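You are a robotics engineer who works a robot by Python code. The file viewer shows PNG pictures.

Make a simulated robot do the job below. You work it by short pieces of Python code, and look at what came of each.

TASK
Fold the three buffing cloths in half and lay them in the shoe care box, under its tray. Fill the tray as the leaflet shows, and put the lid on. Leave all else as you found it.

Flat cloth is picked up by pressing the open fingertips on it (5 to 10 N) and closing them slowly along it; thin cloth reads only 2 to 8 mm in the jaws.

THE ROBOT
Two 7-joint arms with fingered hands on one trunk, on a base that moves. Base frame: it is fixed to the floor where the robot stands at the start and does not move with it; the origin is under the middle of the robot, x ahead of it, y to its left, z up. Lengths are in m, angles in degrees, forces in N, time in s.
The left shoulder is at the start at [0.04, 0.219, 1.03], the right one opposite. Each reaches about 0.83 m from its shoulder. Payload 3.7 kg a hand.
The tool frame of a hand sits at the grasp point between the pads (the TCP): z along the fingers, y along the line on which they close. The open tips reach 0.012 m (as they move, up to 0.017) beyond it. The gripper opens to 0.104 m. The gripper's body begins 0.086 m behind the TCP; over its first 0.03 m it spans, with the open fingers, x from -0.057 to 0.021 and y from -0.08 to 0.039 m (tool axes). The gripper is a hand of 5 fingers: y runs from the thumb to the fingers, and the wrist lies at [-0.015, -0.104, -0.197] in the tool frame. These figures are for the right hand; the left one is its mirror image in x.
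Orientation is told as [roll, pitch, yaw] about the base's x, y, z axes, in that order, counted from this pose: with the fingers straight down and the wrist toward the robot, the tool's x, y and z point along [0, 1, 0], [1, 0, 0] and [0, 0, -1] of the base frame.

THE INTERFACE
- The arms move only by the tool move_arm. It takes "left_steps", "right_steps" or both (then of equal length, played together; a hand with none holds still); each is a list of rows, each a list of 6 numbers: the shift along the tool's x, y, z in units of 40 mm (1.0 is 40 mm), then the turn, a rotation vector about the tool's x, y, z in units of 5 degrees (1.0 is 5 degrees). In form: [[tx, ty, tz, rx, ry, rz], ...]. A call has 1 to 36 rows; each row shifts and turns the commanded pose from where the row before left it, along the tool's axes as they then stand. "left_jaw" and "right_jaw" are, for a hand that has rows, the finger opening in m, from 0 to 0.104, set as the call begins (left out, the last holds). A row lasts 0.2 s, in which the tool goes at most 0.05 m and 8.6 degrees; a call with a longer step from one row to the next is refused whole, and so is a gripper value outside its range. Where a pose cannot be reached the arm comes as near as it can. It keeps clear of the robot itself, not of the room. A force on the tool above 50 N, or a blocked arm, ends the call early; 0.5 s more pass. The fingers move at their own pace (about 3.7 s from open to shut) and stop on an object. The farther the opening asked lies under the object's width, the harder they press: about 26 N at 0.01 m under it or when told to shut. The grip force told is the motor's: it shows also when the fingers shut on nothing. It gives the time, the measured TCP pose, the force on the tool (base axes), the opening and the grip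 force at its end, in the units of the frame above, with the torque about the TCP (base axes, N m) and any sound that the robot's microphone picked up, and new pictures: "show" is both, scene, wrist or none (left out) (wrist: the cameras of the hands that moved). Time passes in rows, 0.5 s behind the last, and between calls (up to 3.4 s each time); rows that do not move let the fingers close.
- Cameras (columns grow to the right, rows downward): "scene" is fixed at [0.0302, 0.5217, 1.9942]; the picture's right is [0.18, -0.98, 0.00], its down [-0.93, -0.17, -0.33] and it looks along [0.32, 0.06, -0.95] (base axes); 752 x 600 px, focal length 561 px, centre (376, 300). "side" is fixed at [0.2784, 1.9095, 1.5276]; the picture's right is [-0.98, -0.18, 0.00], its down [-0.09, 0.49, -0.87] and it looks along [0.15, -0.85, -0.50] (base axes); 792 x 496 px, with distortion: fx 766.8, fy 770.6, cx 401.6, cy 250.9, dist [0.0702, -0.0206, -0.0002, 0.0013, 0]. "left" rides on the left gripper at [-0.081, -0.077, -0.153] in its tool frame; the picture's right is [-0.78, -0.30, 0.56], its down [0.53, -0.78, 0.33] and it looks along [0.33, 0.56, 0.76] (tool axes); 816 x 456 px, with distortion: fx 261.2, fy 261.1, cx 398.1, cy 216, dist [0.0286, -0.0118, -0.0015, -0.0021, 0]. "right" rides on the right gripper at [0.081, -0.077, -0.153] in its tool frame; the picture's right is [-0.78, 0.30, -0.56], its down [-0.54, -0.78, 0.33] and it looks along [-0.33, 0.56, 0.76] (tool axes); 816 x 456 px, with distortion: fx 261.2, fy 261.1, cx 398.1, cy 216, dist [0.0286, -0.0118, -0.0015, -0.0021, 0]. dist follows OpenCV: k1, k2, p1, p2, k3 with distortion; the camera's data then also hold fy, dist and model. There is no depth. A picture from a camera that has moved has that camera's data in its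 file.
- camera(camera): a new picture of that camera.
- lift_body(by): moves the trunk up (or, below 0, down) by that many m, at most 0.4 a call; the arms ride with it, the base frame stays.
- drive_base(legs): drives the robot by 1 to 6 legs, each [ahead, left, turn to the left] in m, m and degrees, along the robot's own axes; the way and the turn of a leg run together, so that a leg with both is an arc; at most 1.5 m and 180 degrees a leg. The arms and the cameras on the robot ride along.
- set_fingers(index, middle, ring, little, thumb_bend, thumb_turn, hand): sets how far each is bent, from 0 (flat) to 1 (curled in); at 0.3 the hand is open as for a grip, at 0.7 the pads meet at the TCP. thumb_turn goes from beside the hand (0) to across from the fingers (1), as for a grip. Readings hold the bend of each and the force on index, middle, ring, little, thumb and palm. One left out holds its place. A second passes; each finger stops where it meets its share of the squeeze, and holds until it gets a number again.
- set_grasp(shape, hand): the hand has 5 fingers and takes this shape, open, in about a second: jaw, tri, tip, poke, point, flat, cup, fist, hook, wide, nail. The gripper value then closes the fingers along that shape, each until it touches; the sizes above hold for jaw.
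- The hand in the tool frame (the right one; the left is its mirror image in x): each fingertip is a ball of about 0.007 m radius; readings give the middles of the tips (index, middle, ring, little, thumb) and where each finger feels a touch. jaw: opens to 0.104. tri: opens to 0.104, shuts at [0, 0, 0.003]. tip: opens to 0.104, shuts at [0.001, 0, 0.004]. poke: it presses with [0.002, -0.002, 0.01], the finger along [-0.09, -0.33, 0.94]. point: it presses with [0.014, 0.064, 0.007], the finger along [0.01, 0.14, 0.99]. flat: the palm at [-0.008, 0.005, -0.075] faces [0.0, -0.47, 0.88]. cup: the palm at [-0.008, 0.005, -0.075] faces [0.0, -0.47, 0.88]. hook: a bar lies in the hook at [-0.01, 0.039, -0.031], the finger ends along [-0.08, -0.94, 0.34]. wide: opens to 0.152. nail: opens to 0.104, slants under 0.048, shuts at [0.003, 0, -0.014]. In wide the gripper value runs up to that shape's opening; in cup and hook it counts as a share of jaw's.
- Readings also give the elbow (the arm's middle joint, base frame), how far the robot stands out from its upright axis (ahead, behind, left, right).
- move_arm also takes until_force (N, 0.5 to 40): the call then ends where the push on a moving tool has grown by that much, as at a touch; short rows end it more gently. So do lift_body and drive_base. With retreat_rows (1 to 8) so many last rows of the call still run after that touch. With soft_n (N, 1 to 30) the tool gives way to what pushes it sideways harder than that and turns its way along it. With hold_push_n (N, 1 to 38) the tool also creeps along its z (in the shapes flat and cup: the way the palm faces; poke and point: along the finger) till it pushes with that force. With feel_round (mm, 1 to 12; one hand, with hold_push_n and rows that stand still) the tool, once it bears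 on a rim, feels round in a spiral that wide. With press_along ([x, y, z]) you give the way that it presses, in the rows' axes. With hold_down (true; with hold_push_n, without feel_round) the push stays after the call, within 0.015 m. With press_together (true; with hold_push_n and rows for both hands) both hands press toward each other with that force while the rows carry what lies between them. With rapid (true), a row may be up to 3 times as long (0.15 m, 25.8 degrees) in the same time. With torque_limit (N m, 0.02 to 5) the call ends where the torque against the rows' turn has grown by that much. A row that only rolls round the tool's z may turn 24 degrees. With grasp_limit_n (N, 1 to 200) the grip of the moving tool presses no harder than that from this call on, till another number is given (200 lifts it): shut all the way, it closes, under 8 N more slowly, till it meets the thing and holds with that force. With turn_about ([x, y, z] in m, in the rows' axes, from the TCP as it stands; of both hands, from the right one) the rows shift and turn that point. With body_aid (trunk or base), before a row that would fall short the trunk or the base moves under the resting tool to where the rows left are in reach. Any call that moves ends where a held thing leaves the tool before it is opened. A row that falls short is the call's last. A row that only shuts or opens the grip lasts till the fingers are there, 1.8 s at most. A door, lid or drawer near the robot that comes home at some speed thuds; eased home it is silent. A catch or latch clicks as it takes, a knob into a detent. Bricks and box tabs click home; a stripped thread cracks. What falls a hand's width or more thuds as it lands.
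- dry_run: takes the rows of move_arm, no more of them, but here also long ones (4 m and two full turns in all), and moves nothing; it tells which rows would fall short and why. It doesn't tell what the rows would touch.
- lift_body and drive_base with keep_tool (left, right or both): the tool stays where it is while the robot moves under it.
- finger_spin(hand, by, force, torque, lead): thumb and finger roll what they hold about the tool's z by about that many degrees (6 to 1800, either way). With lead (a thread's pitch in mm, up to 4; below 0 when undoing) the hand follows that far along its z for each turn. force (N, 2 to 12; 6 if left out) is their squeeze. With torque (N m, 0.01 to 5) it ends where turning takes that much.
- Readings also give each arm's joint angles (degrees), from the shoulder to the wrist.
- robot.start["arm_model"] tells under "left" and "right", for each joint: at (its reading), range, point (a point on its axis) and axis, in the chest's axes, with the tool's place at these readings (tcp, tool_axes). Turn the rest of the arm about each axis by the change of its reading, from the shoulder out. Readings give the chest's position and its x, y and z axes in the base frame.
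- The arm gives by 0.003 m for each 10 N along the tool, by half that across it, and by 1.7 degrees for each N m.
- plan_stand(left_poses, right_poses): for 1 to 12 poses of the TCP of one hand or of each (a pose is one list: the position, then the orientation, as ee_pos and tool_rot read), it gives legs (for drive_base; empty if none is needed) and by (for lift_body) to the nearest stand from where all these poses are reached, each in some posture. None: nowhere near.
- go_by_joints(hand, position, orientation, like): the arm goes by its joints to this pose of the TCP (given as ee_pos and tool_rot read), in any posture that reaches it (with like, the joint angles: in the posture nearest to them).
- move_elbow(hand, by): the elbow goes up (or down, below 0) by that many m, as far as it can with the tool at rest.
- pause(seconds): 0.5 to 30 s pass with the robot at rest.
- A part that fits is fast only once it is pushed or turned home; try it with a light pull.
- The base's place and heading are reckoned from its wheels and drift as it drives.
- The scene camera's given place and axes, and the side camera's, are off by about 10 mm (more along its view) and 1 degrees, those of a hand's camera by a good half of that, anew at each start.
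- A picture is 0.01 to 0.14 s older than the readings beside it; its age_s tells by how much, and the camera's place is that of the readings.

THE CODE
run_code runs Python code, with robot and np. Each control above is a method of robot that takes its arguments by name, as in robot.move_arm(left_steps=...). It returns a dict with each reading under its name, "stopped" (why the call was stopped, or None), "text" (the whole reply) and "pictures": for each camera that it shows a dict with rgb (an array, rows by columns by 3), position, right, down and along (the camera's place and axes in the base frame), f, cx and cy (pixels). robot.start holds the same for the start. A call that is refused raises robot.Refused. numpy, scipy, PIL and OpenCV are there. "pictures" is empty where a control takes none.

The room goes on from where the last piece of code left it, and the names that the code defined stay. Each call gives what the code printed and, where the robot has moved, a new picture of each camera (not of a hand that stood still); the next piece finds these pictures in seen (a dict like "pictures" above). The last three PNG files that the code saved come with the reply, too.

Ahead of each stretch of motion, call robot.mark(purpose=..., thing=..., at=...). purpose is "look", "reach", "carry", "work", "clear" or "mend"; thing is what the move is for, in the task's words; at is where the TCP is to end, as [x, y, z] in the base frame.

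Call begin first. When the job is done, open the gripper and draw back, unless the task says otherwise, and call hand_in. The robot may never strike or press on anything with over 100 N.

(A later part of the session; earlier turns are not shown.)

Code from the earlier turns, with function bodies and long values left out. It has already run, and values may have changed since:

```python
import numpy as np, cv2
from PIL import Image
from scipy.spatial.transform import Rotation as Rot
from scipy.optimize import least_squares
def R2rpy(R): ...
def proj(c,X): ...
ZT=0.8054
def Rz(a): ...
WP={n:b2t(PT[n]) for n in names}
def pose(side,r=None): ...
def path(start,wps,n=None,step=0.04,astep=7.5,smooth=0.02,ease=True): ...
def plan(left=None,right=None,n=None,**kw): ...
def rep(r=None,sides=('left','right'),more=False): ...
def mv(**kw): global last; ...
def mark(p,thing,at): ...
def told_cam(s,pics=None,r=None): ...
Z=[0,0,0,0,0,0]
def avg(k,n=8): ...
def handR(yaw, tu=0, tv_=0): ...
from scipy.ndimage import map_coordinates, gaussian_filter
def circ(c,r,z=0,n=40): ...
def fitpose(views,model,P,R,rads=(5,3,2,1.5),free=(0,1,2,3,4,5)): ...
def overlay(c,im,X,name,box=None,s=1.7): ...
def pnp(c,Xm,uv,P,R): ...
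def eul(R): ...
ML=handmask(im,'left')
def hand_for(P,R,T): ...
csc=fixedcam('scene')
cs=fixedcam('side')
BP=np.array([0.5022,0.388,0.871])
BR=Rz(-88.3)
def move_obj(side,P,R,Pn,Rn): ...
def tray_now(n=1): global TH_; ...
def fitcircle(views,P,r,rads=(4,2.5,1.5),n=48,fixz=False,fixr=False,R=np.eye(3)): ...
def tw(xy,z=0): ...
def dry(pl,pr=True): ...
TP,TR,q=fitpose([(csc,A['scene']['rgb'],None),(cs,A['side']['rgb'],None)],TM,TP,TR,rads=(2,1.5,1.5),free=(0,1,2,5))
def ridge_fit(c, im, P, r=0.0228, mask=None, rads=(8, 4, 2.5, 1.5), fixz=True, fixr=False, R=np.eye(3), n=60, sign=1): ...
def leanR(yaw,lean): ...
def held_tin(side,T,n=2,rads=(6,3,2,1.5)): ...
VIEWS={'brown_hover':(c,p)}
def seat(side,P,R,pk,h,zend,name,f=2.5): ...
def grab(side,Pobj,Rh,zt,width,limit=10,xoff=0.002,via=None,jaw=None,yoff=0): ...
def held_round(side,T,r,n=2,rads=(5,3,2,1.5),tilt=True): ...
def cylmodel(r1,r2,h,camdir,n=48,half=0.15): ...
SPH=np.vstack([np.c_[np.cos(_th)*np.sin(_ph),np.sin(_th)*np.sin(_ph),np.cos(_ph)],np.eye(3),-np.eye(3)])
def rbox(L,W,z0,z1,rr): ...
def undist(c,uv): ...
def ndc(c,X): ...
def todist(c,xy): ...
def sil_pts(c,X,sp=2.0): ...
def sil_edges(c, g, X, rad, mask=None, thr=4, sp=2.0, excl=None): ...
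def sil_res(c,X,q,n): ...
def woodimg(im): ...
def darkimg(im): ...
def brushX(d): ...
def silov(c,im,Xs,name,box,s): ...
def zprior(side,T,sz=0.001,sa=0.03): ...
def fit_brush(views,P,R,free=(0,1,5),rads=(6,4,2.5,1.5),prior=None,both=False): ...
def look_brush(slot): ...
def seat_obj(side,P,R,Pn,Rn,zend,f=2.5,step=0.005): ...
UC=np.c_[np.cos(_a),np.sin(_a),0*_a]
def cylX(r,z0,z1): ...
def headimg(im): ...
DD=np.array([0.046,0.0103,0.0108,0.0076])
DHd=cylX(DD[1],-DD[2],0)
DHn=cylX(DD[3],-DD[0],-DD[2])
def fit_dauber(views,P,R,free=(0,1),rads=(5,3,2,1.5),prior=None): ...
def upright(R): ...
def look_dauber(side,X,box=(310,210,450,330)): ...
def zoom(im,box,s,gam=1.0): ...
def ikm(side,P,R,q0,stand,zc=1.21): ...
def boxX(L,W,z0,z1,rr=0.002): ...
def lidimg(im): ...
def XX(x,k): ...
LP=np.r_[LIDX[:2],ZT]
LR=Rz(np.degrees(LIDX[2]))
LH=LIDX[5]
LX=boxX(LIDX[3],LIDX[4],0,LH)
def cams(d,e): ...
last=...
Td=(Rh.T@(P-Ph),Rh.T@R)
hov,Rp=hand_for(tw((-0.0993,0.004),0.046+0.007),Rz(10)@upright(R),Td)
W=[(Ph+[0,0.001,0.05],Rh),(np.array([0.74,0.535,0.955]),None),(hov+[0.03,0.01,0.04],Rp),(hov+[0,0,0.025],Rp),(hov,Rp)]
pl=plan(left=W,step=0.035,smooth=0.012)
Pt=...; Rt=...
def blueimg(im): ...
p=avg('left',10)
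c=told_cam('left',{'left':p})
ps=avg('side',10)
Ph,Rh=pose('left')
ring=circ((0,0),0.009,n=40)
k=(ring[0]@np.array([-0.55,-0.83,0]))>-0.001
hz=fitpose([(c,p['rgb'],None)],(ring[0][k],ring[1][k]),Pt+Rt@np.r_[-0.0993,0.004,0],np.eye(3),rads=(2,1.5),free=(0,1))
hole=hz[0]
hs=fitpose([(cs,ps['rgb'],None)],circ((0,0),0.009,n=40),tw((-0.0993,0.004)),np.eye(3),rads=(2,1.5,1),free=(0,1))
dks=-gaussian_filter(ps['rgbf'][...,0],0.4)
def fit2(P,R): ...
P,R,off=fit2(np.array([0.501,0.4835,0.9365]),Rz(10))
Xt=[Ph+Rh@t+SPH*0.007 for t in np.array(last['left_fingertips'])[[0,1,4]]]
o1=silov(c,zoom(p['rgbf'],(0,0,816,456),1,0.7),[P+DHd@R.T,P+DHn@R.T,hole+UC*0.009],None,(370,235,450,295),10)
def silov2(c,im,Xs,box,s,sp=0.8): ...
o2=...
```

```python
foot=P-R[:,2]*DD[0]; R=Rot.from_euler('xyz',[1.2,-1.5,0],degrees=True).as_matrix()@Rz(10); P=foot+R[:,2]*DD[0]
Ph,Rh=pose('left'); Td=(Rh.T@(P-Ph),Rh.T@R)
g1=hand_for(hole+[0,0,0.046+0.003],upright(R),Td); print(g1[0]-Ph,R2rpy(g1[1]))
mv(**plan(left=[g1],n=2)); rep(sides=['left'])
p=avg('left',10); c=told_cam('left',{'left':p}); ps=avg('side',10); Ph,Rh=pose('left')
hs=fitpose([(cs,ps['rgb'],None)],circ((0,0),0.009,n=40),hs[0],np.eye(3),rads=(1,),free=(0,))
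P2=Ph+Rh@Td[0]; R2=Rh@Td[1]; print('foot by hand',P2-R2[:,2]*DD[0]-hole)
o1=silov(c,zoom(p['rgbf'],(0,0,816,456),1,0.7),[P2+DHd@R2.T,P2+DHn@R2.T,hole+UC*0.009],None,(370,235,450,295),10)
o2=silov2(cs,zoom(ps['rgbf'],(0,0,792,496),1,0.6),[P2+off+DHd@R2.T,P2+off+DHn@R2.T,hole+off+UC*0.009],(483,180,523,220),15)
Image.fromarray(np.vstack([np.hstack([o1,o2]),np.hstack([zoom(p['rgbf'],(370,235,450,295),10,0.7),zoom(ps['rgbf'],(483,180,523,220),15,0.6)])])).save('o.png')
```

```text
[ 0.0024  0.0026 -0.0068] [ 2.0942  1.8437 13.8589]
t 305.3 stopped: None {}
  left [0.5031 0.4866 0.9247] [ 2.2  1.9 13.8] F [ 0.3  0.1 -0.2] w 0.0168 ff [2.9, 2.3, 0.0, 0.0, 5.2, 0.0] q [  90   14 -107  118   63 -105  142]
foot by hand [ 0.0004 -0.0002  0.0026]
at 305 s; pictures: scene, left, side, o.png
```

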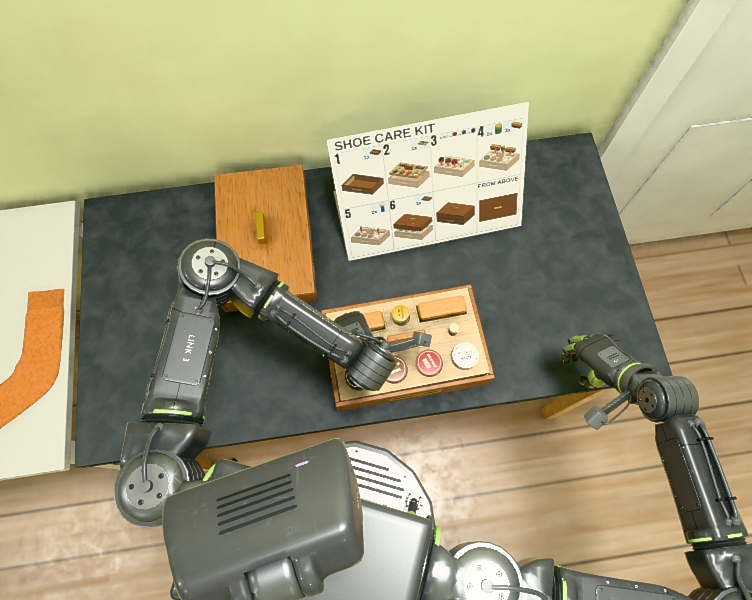

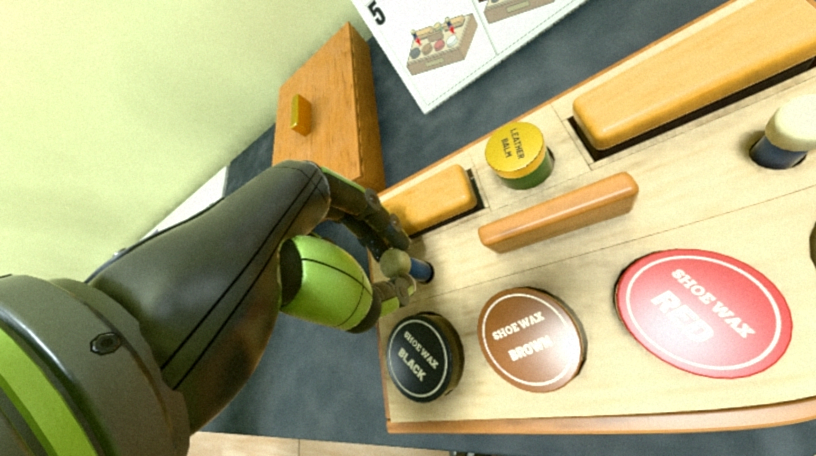

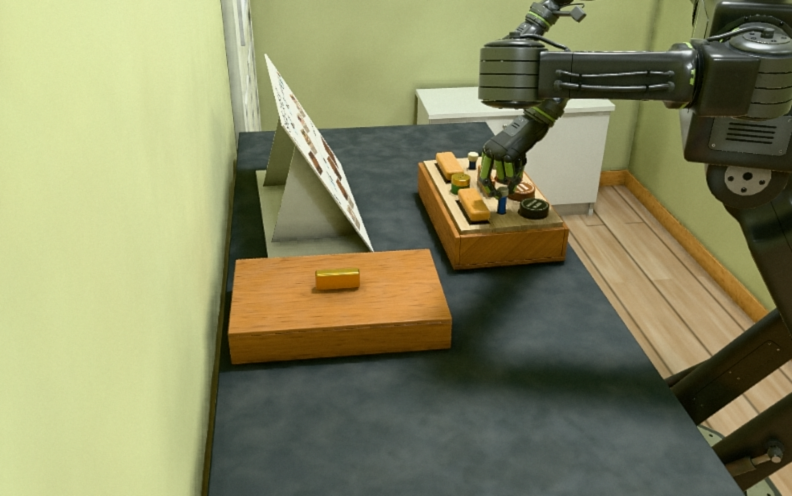

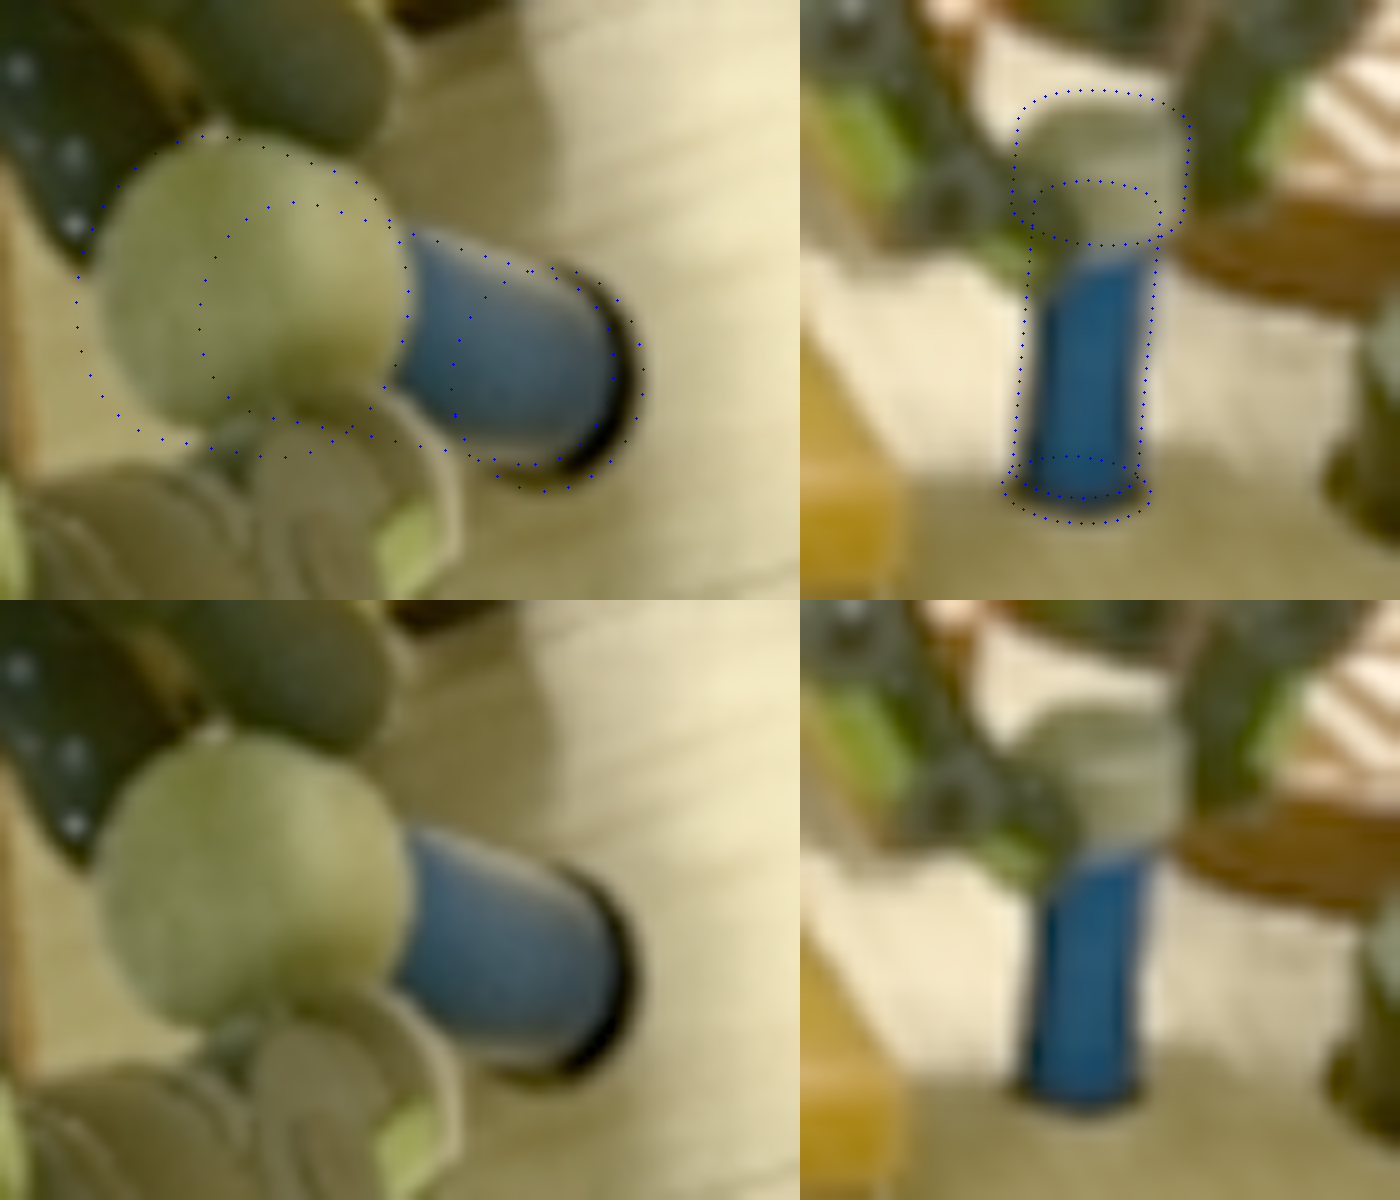

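```python
Ph,Rh=pose('left')
mv(**plan(left=[(Ph+[0,0,-0.024],Rh)],step=0.004),until_force=2.0); rep(sides=['left'],more=True)
print(pose('left')[0]-Ph)
ps=avg('side',6); p=avg('left',4)
Image.fromarray(np.hstack([zoom(p['rgbf'],(370,235,450,295),10,0.7),zoom(ps['rgbf'],(483,180,523,220),15,0.6)])).save('o.png')
```

```text
t 307.2 stopped: stopped in row 7 (left hand): the force on the tool changed by as much as was asked; the commanded pose now lies on the row's line, as far along as the tool got {}
  left [0.5029 0.4865 0.9088] [ 2.1  1.9 13.8] F [-0.1  0.8  2.2] w 0.0157 ff [3.1, 2.4, 0.1, 0.0, 5.4, 0.0] q [  91   13 -111  117   62 -101  144]
     tips [[-0.009, 0.0139, 0.0037], [0.0094, 0.0136, 0.0036], [0.0251, -0.004, -0.0645], [0.0369, -0.0054, -0.0713], [-0.0008, -0.015, 0.0024]] T [-0.04, -0.01, -0.02] grip 7.3
[-0.0002 -0.     -0.0159]
at 307 s; pictures: scene, left, side, o.png
```

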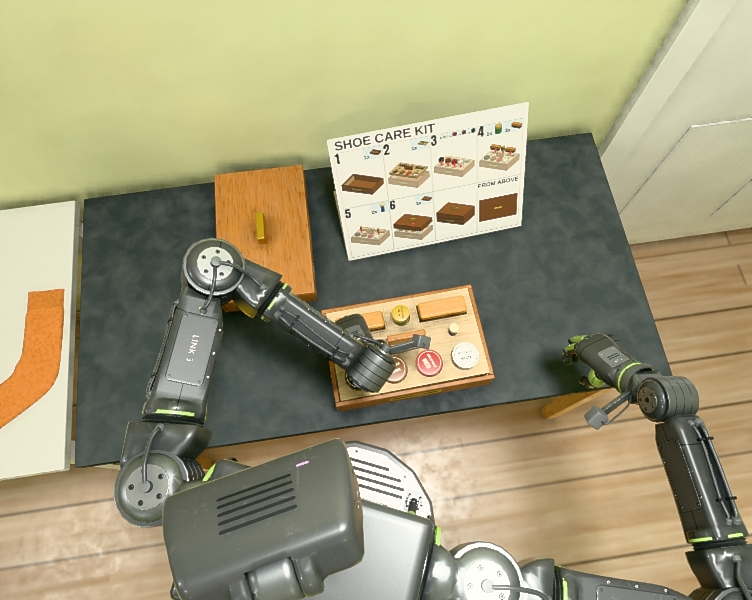

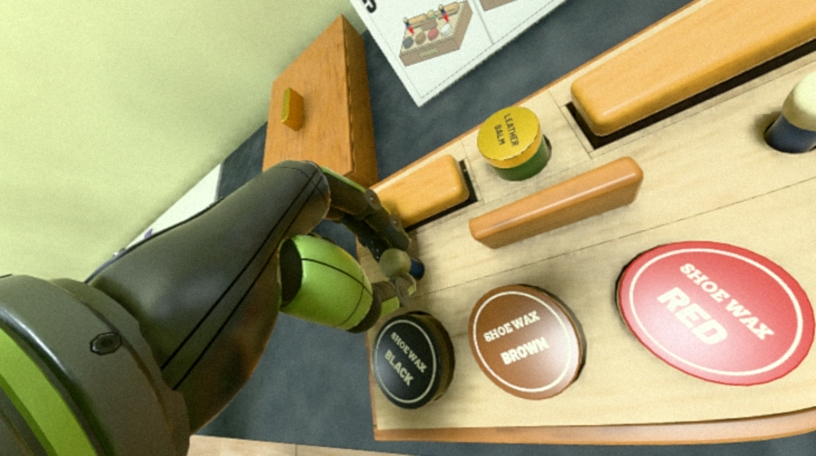

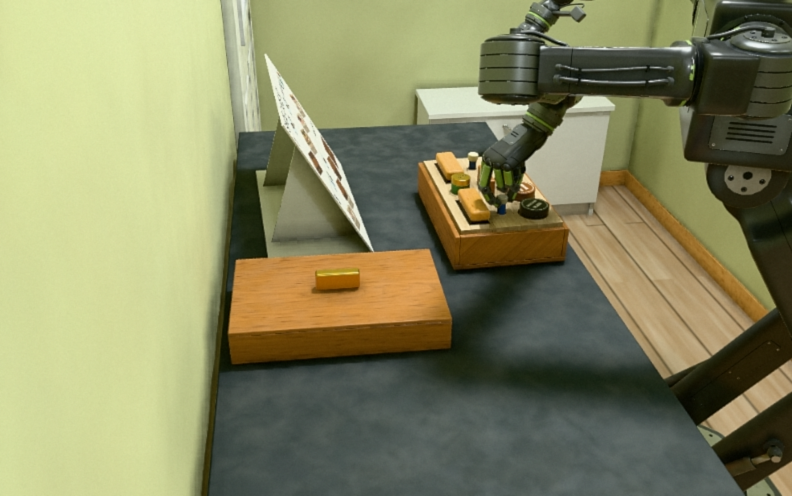

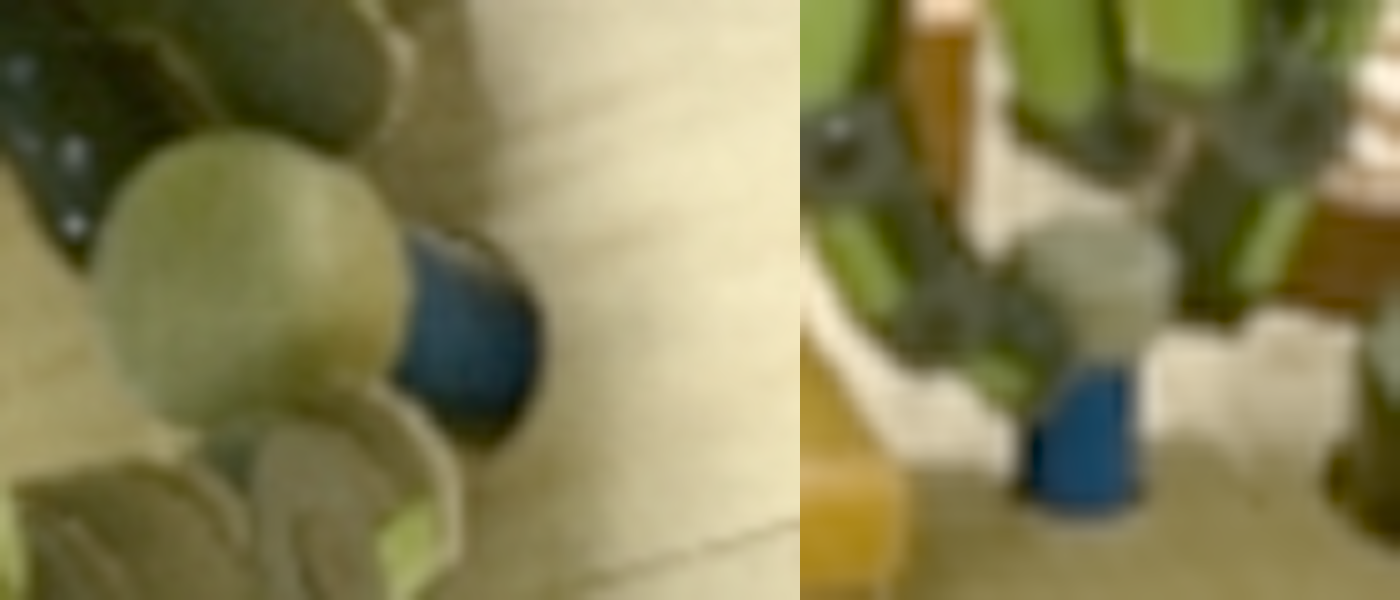

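```python
def goldimg(im): im=im.astype(float); return gaussian_filter(im[...,1]-im[...,0]-0.5*im[...,2],0.5)
psc=VIEWS['lid_sc'][1]; psd=VIEWS['lid_sd'][1]
HXm=boxX(0.070,0.016,LH,LH+0.030,0.002); HXw=LP+HXm@LR.T
o1=silov2(csc,psc['rgb'],[HXw],(240,200,280,250),14,1.2); o2=silov2(cs,psd['rgb'],[HXw],(305,255,375,305),14,1.2)
Image.fromarray(np.hstack([o1,o2])).save('o.png')
Ph,Rh=pose('left'); Rg=handR(eul(LR)[2]-90); g=np.r_[LP[:2],0.879]
W=[(Ph+[0,0,0.045],Rh),(np.array([0.62,0.60,0.965]),handR(-30)),(np.r_[g[0]-0.02,g[1],0.945],Rg),(np.r_[g[:2],0.93],Rg),(np.r_[g[:2],0.912],Rg)]
pl=plan(left=W,step=0.04,smooth=0.012); print(len(pl['left_steps'])); dry(pl)
yb=eul(BR)[2]+90.3; Rp=handR(yb)
W2=[(g,Rg),(g+[-0.003,0,0.06],Rg),(g+[-0.06,0.01,0.125],handR(-80)),(np.array([0.56,0.52,1.012]),handR(-15)),(np.r_[BP[:2],1.01],Rp),(np.r_[BP[:2],0.948],Rp)]
pl=plan(left=W+W2,n=36); dry(pl)
# clearance of the lid from the leaflet along the way
A_,B_,C_=WP['lf_bl'],WP['lf_tl'],WP['lf_br']; LFp=np.array([A_+(B_-A_)*s+(C_-A_)*t for s in np.linspace(0,1,30) for t in np.linspace(0,1,30)])
for P_,R_ in path(W2[0],W2[1:],step=0.04,smooth=0.015):
    Rl=R_@Rg.T@LR; Y=(LFp-(P_-[0,0,0.879-ZT]))@Rl; d=np.linalg.norm(np.maximum(abs(Y-[0,0,0.03])-[0.165,0.105,0.03],0),axis=1).min()
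    Y=(TP+boxX(0.31,0.19,0,0.032)@TR.T-(P_-[0,0,0.879-ZT]))@Rl; d2=np.linalg.norm(np.maximum(abs(Y-[0,0,0.03])-[0.165,0.105,0.03],0),axis=1).min()
    print(P_.round(3),round(R2rpy(R_)[2]),round(d,3),round(d2,3))
```

```text
19
every row is in reach
every row is in reach
[0.817 0.67  0.898] -91 0.08 0.063
[0.813 0.67  0.935] -91 0.078 0.06
[0.792 0.673 0.964] -87 0.082 0.045
[0.768 0.678 0.992] -82 0.089 0.029
[0.745 0.669 1.005] -76 0.086 0.022
[0.723 0.652 1.005] -69 0.078 0.016
[0.702 0.635 1.006] -62 0.073 0.017
[0.681 0.617 1.007] -55 0.072 0.018
[0.659 0.6   1.008] -48 0.074 0.018
[0.638 0.583 1.009] -41 0.08 0.019
[0.616 0.565 1.01 ] -34 0.09 0.02
[0.595 0.548 1.011] -26 0.102 0.021
[0.573 0.531 1.011] -19 0.117 0.022
[0.554 0.507 1.012] -13 0.13 0.022
[0.539 0.473 1.011] -9 0.139 0.022
[0.524 0.438 1.011] -4 0.152 0.021
[0.509 0.404 1.01 ] 0 0.169 0.021
[0.502 0.388 0.989] 2 0.167 0.0
[0.502 0.388 0.961] 2 0.152 0.0
[0.502 0.388 0.948] 2 0.146 0.0
at 307 s; pictures: scene, side, o.png
```

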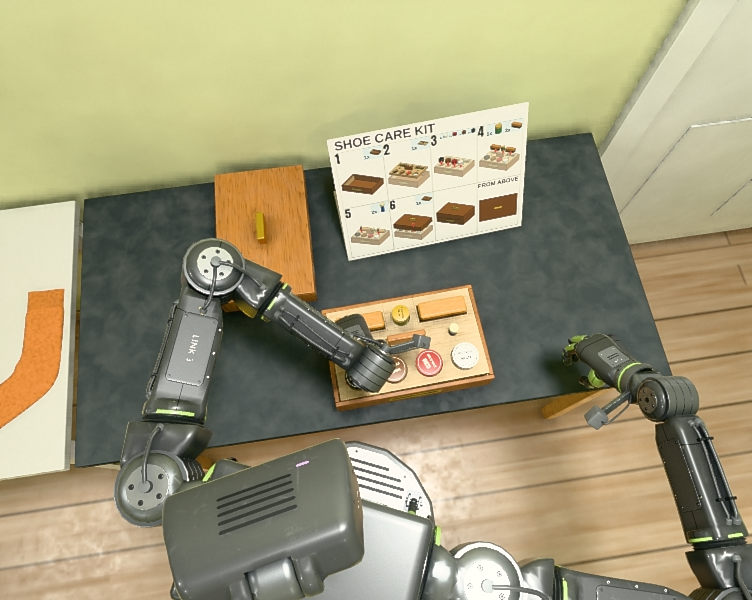

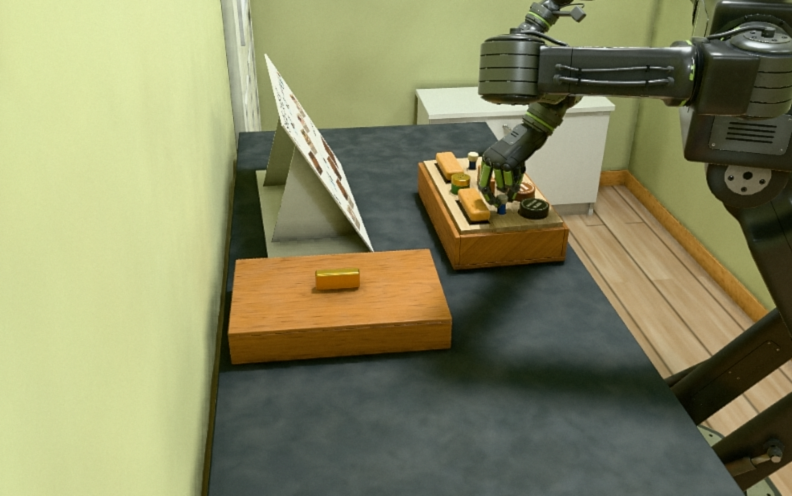

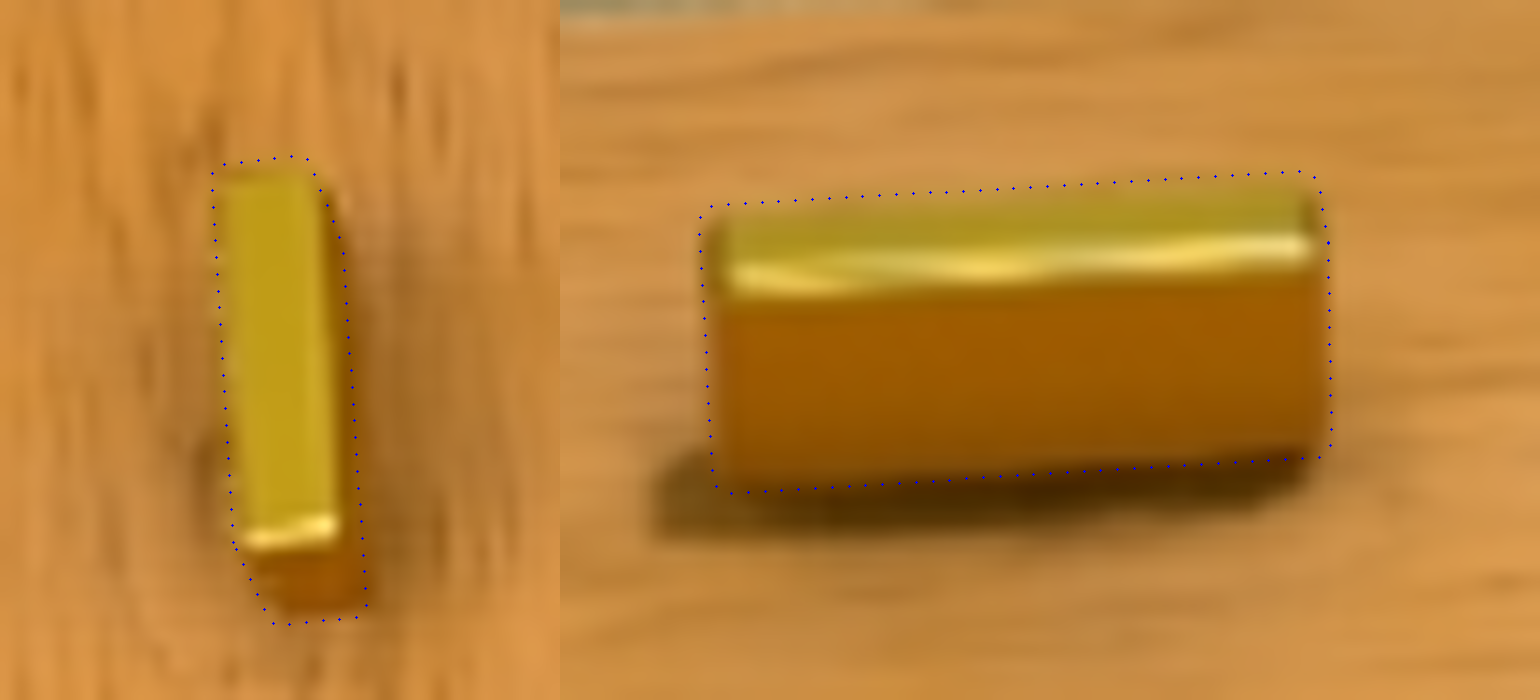

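```python
mark('clear','second dauber',Ph+[0,0,0.045])
mv(left_steps=[Z]*2,left_jaw=0.027); rep(sides=['left'])
mark('reach','lid',g)
mv(**plan(left=W,step=0.04,smooth=0.012)); rep(sides=['left'])
pL=avg('left',4); cL=told_cam('left',{'left':pL}); VIEWS['lid_hover']=(cL,pL)
def fit_lid(views,P,R,free=range(6),rads=(5,3,2,1.5),prior=None,X=None):
    X=LX if X is None else X; P=np.array(P,float); free=list(free)
    for rad in rads:
        E=[sil_edges(c,g,P+X@R.T,rad,mk,sp=3,thr=6,both=bo) for c,g,mk,bo in views]
        def f(x):
            v=np.zeros(6); v[free]=x; Rn=Rot.from_rotvec(v[3:]).as_matrix()@R; Pn=P+v[:3]
            o=[sil_res(vw[0],Pn+X@Rn.T,*e) for vw,e in zip(views,E)]
            if prior is not None: o.append(prior(Pn,Rn))
            return np.concatenate(o)
        so=least_squares(f,np.zeros(len(free)),loss='cauchy',f_scale=0.3*rad,x_scale=np.array([.002]*3+[.02]*3)[free]); v=np.zeros(6); v[free]=so.x
        P=P+v[:3]; R=Rot.from_rotvec(v[3:]).as_matrix()@R
    return P,R,([len(e[0]) for e in E],round(float(np.median(abs(so.fun))),2))
Pk,Rk,qq=fit_lid([(cL,lidimg(pL['rgbf']),ML,False)],LP,LR,free=(0,1,2,5),rads=(8,5,3,2,1.5)); print(Pk,eul(Rk),qq,LP)
silov(cL,pL['rgb'],[Pk+LX@Rk.T,Pk+HXm@Rk.T],'o.png',(200,0,816,456),2)
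ps=avg('side',6); psc2=avg('scene',6); VIEWS['full_sc']=(csc,psc2); VIEWS['full_sd']=(cs,ps)
Image.fromarray(np.hstack([zoom(psc2['rgbf'],(310,275,505,420),4),zoom(ps['rgbf'],(405,135,585,280),4)])).save('t.png')
```

```text
t 308.7 stopped: None {}
  left [0.5027 0.4866 0.9086] [ 2.1  1.9 13.8] F [-0.   0.2  0.4] w 0.0267 ff [0.0, 0.4, 0.0, 0.1, 0.0, 0.0] q [  91   13 -111  117   62 -101  144]
t 313.1 stopped: None {}
  left [0.8183 0.6711 0.9117] [  0.   -0.1 -91.1] F [0.1 0.2 0.4] w 0.0275 ff [0.1, 0.0, 0.0, 0.0, 0.1, 0.0] q [  84   44 -101   43  137  -66  -82]
[0.818  0.6691 0.8044] [ 0.   0.  -1.2] ([367], 0.22) [0.8176 0.6695 0.801 ]
at 313 s; pictures: scene, left, side, o.png, t.png
```

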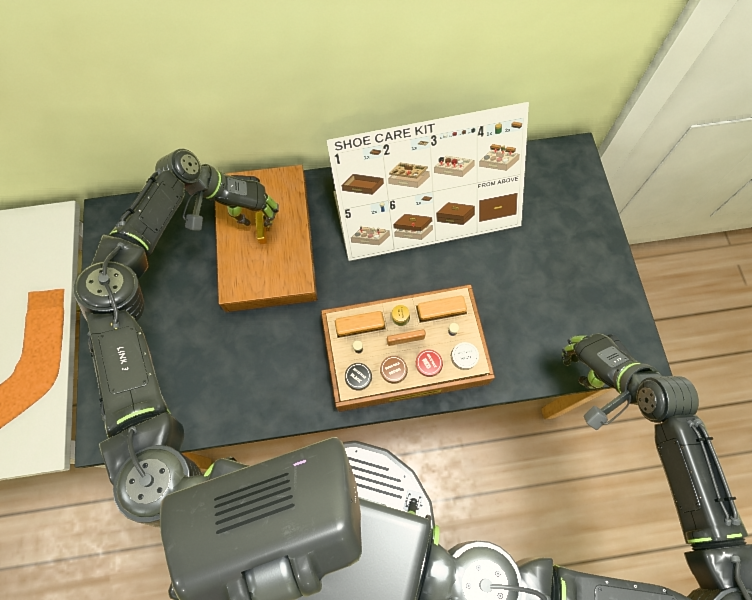

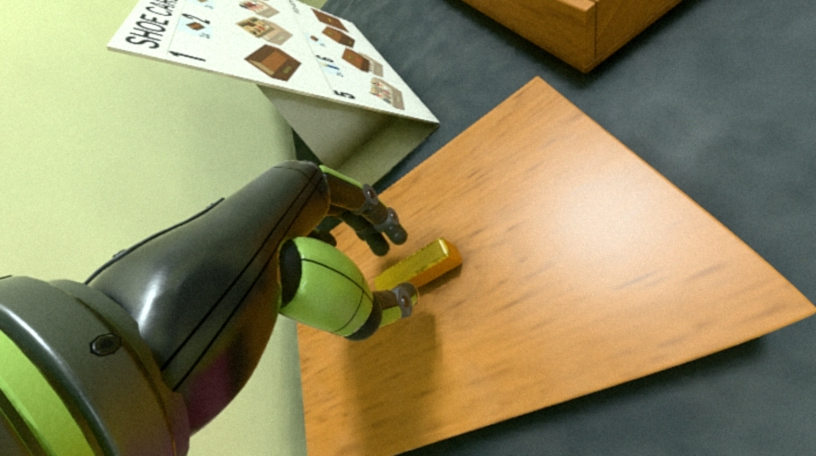

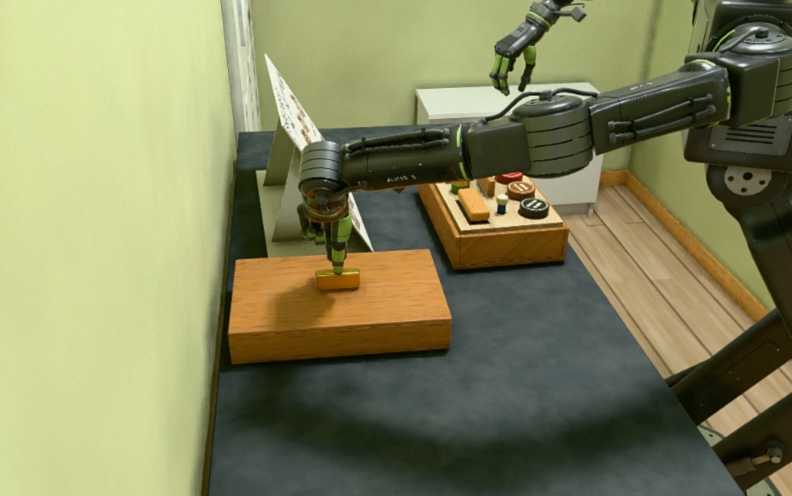

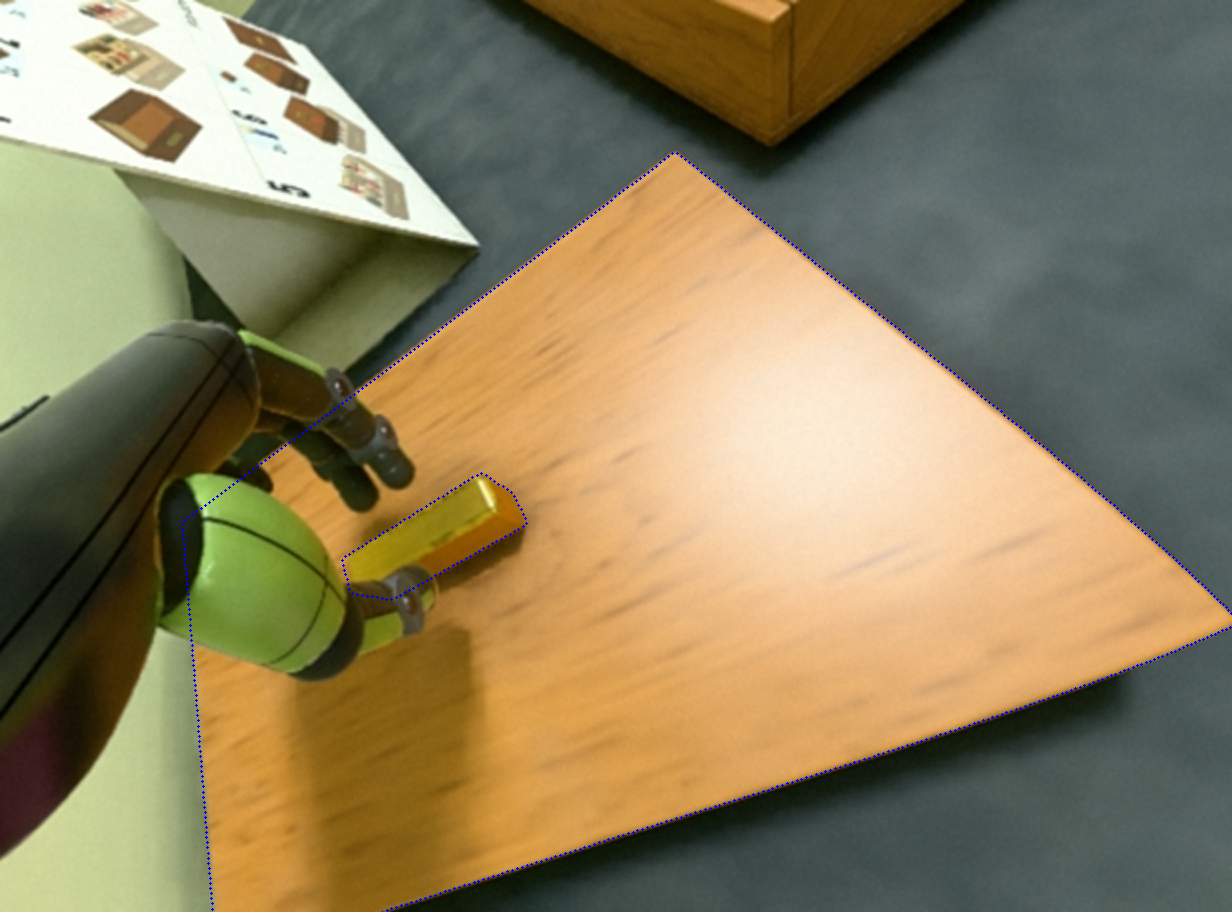

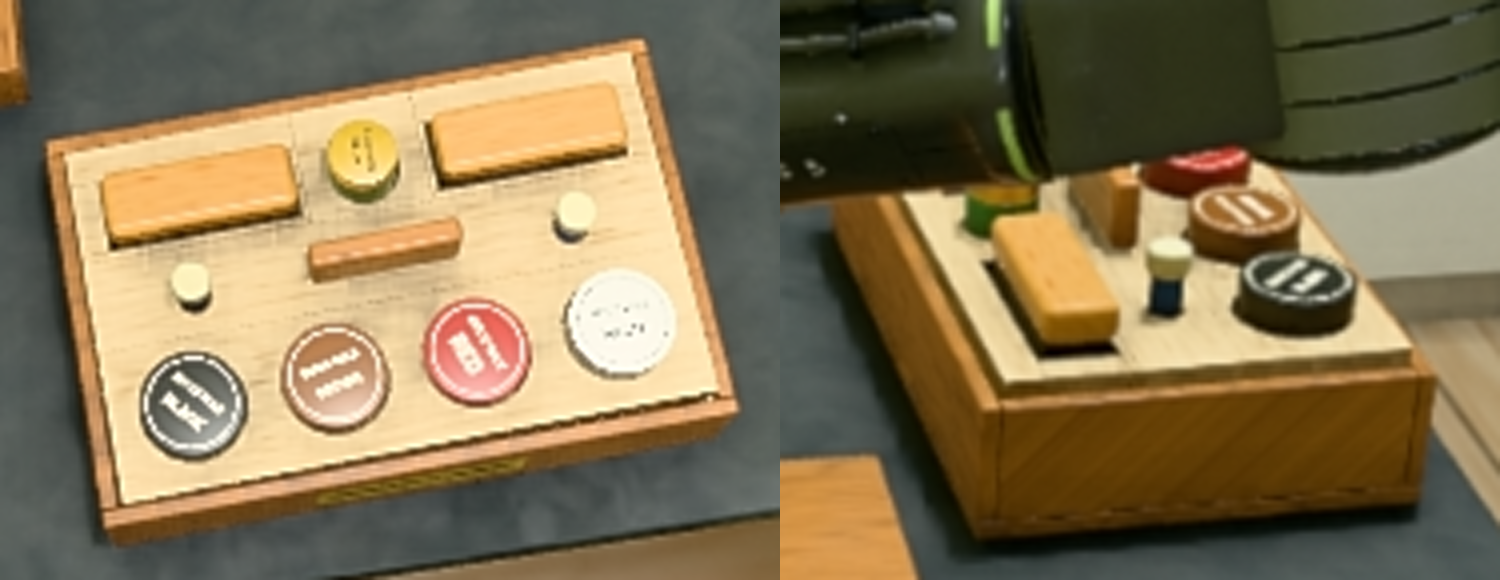

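```python
Rg=handR(eul(Rk)[2]-90)
T=grab('left',Pk,Rg,0.880,0.004,limit=200,xoff=0.0,yoff=-0.001); Ph,Rh=pose('left'); print(last['left_touch'])
pL=avg('left',3); cL=told_cam('left',{'left':pL})
P,R,qq=fit_lid([(cL,lidimg(pL['rgbf']),ML,False)],Pk,Rk,rads=(20,12,8,5,3,2,1.5)); print(P,eul(R),qq)
TL=(Rh.T@(P-Ph),Rh.T@R); print(TL[0])
silov(cL,pL['rgb'],[P+LX@R.T,P+HXm@R.T],'o.png',(200,0,816,456),1.6)
```

```text
t 316.0 stopped: None {}
  left [0.8169 0.6687 0.8799] [ -0.1  -0.1 -91.2] F [-2.5 -1.1  0.4] w 0.0124 ff [12.3, 12.0, 0.0, 0.1, 22.7, 0.0] q [  79   41 -100   39  137  -65  -85]
     tips [[-0.007, 0.0132, 0.0047], [0.0106, 0.0133, 0.0041], [0.0245, -0.0073, -0.0623], [0.0364, -0.0082, -0.0671], [0.0008, -0.0136, 0.0015]] T [-0.05, -0.03, -0.05] grip 23.2
[[-0.0069, 0.0083, 0.0037], [0.0111, 0.0089, 0.0043], None, None, [0.0007, -0.0092, 0.0021]]
[0.8183 0.6696 0.8038] [-0.3  0.2 -1.1] ([334], 0.01)
[ 0.0015 -0.0011  0.076 ]
at 316 s; pictures: scene, left, side, o.png
```

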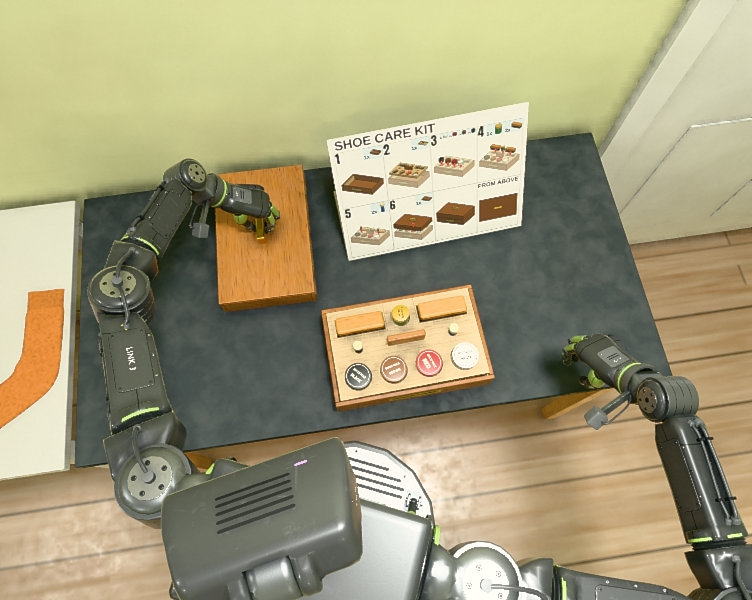

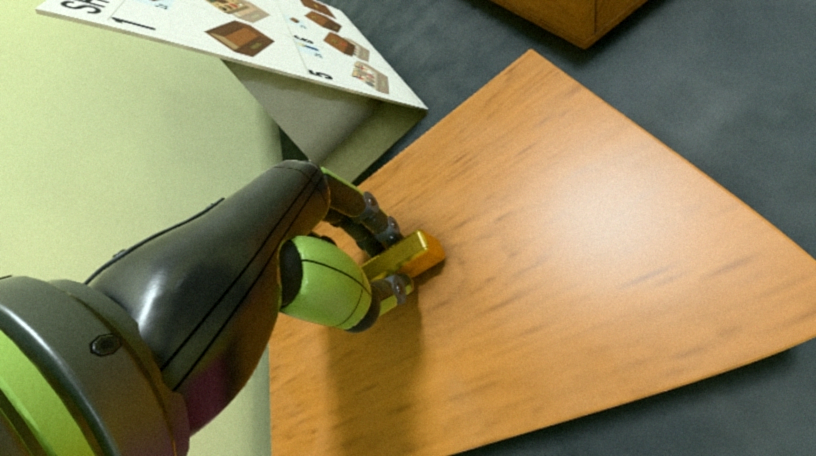

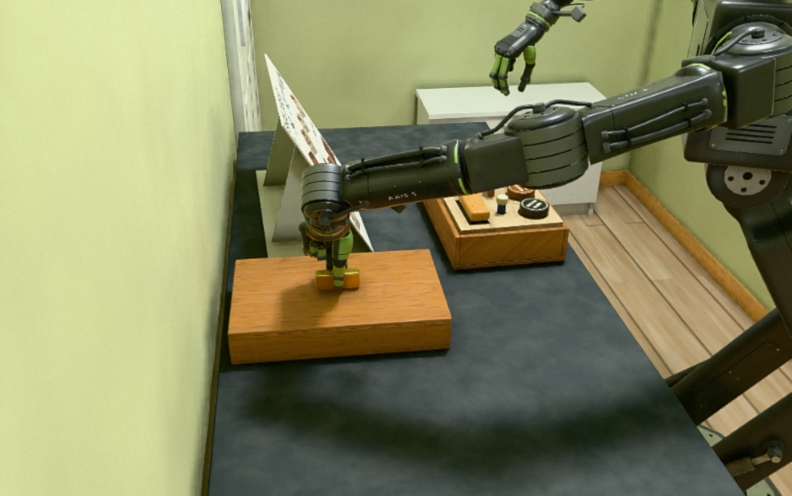

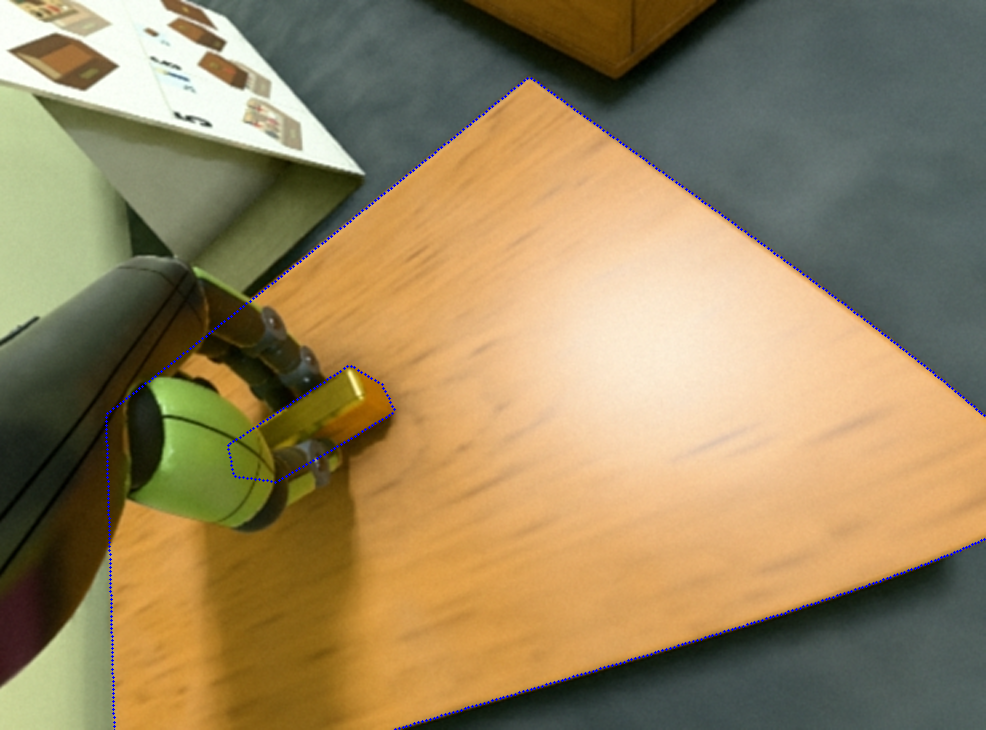

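```python
Pbox=np.r_[(BP[:2]+TP[:2])/2,0.871]; Rbox=Rz(92.0)
mark('carry','lid',np.r_[Pbox[:2],0.948])
Ph,Rh=pose('left')
mv(**plan(left=[(Ph+[0,0,0.015],Rh),(Ph+[-0.006,0,0.06],Rh)],step=0.018,smooth=0.005)); rep(sides=['left'],more=True)
def lid_in_hand(rads=(20,12,8,5,3,2,1.5),both=False):
    global TL
    pL=avg('left',3); cL=told_cam('left',{'left':pL}); Ph,Rh=pose('left')
    P,R,qq=fit_lid([(cL,lidimg(pL['rgbf']),ML,both)],Ph+Rh@TL[0],Rh@TL[1],rads=rads); print('left cam: lid',P,eul(R),qq)
    TL=(Rh.T@(P-Ph),Rh.T@R); print('in hand',TL[0]); return P,R,cL,pL
P,R,cL,pL=lid_in_hand()
silov(cL,pL['rgb'],[P+LX@R.T,P+HXm@R.T],'o.png',(200,0,816,456),1.6)
```

```text
t 318.3 stopped: None {}
  left [0.8109 0.669  0.9397] [ -0.1  -0.1 -91.1] F [ 0.3  0.3 -4.5] w 0.0115 ff [9.0, 9.2, 0.1, 0.0, 18.2, 0.1] q [  88   47 -103   50  135  -66  -77]
     tips [[-0.0095, 0.0124, 0.0034], [0.0083, 0.0131, 0.004], [0.0256, -0.0047, -0.0659], [0.0372, -0.0055, -0.0698], [0.0019, -0.015, 0.0018]] T [-0.05, 0.02, -0.02] grip 19.0
left cam: lid [0.8096 0.6733 0.8528] [ 1.4  1.4 -3.4] ([337], 0.02)
in hand [-0.0013 -0.0045  0.0869]
at 318 s; pictures: scene, left, side, o.png
```

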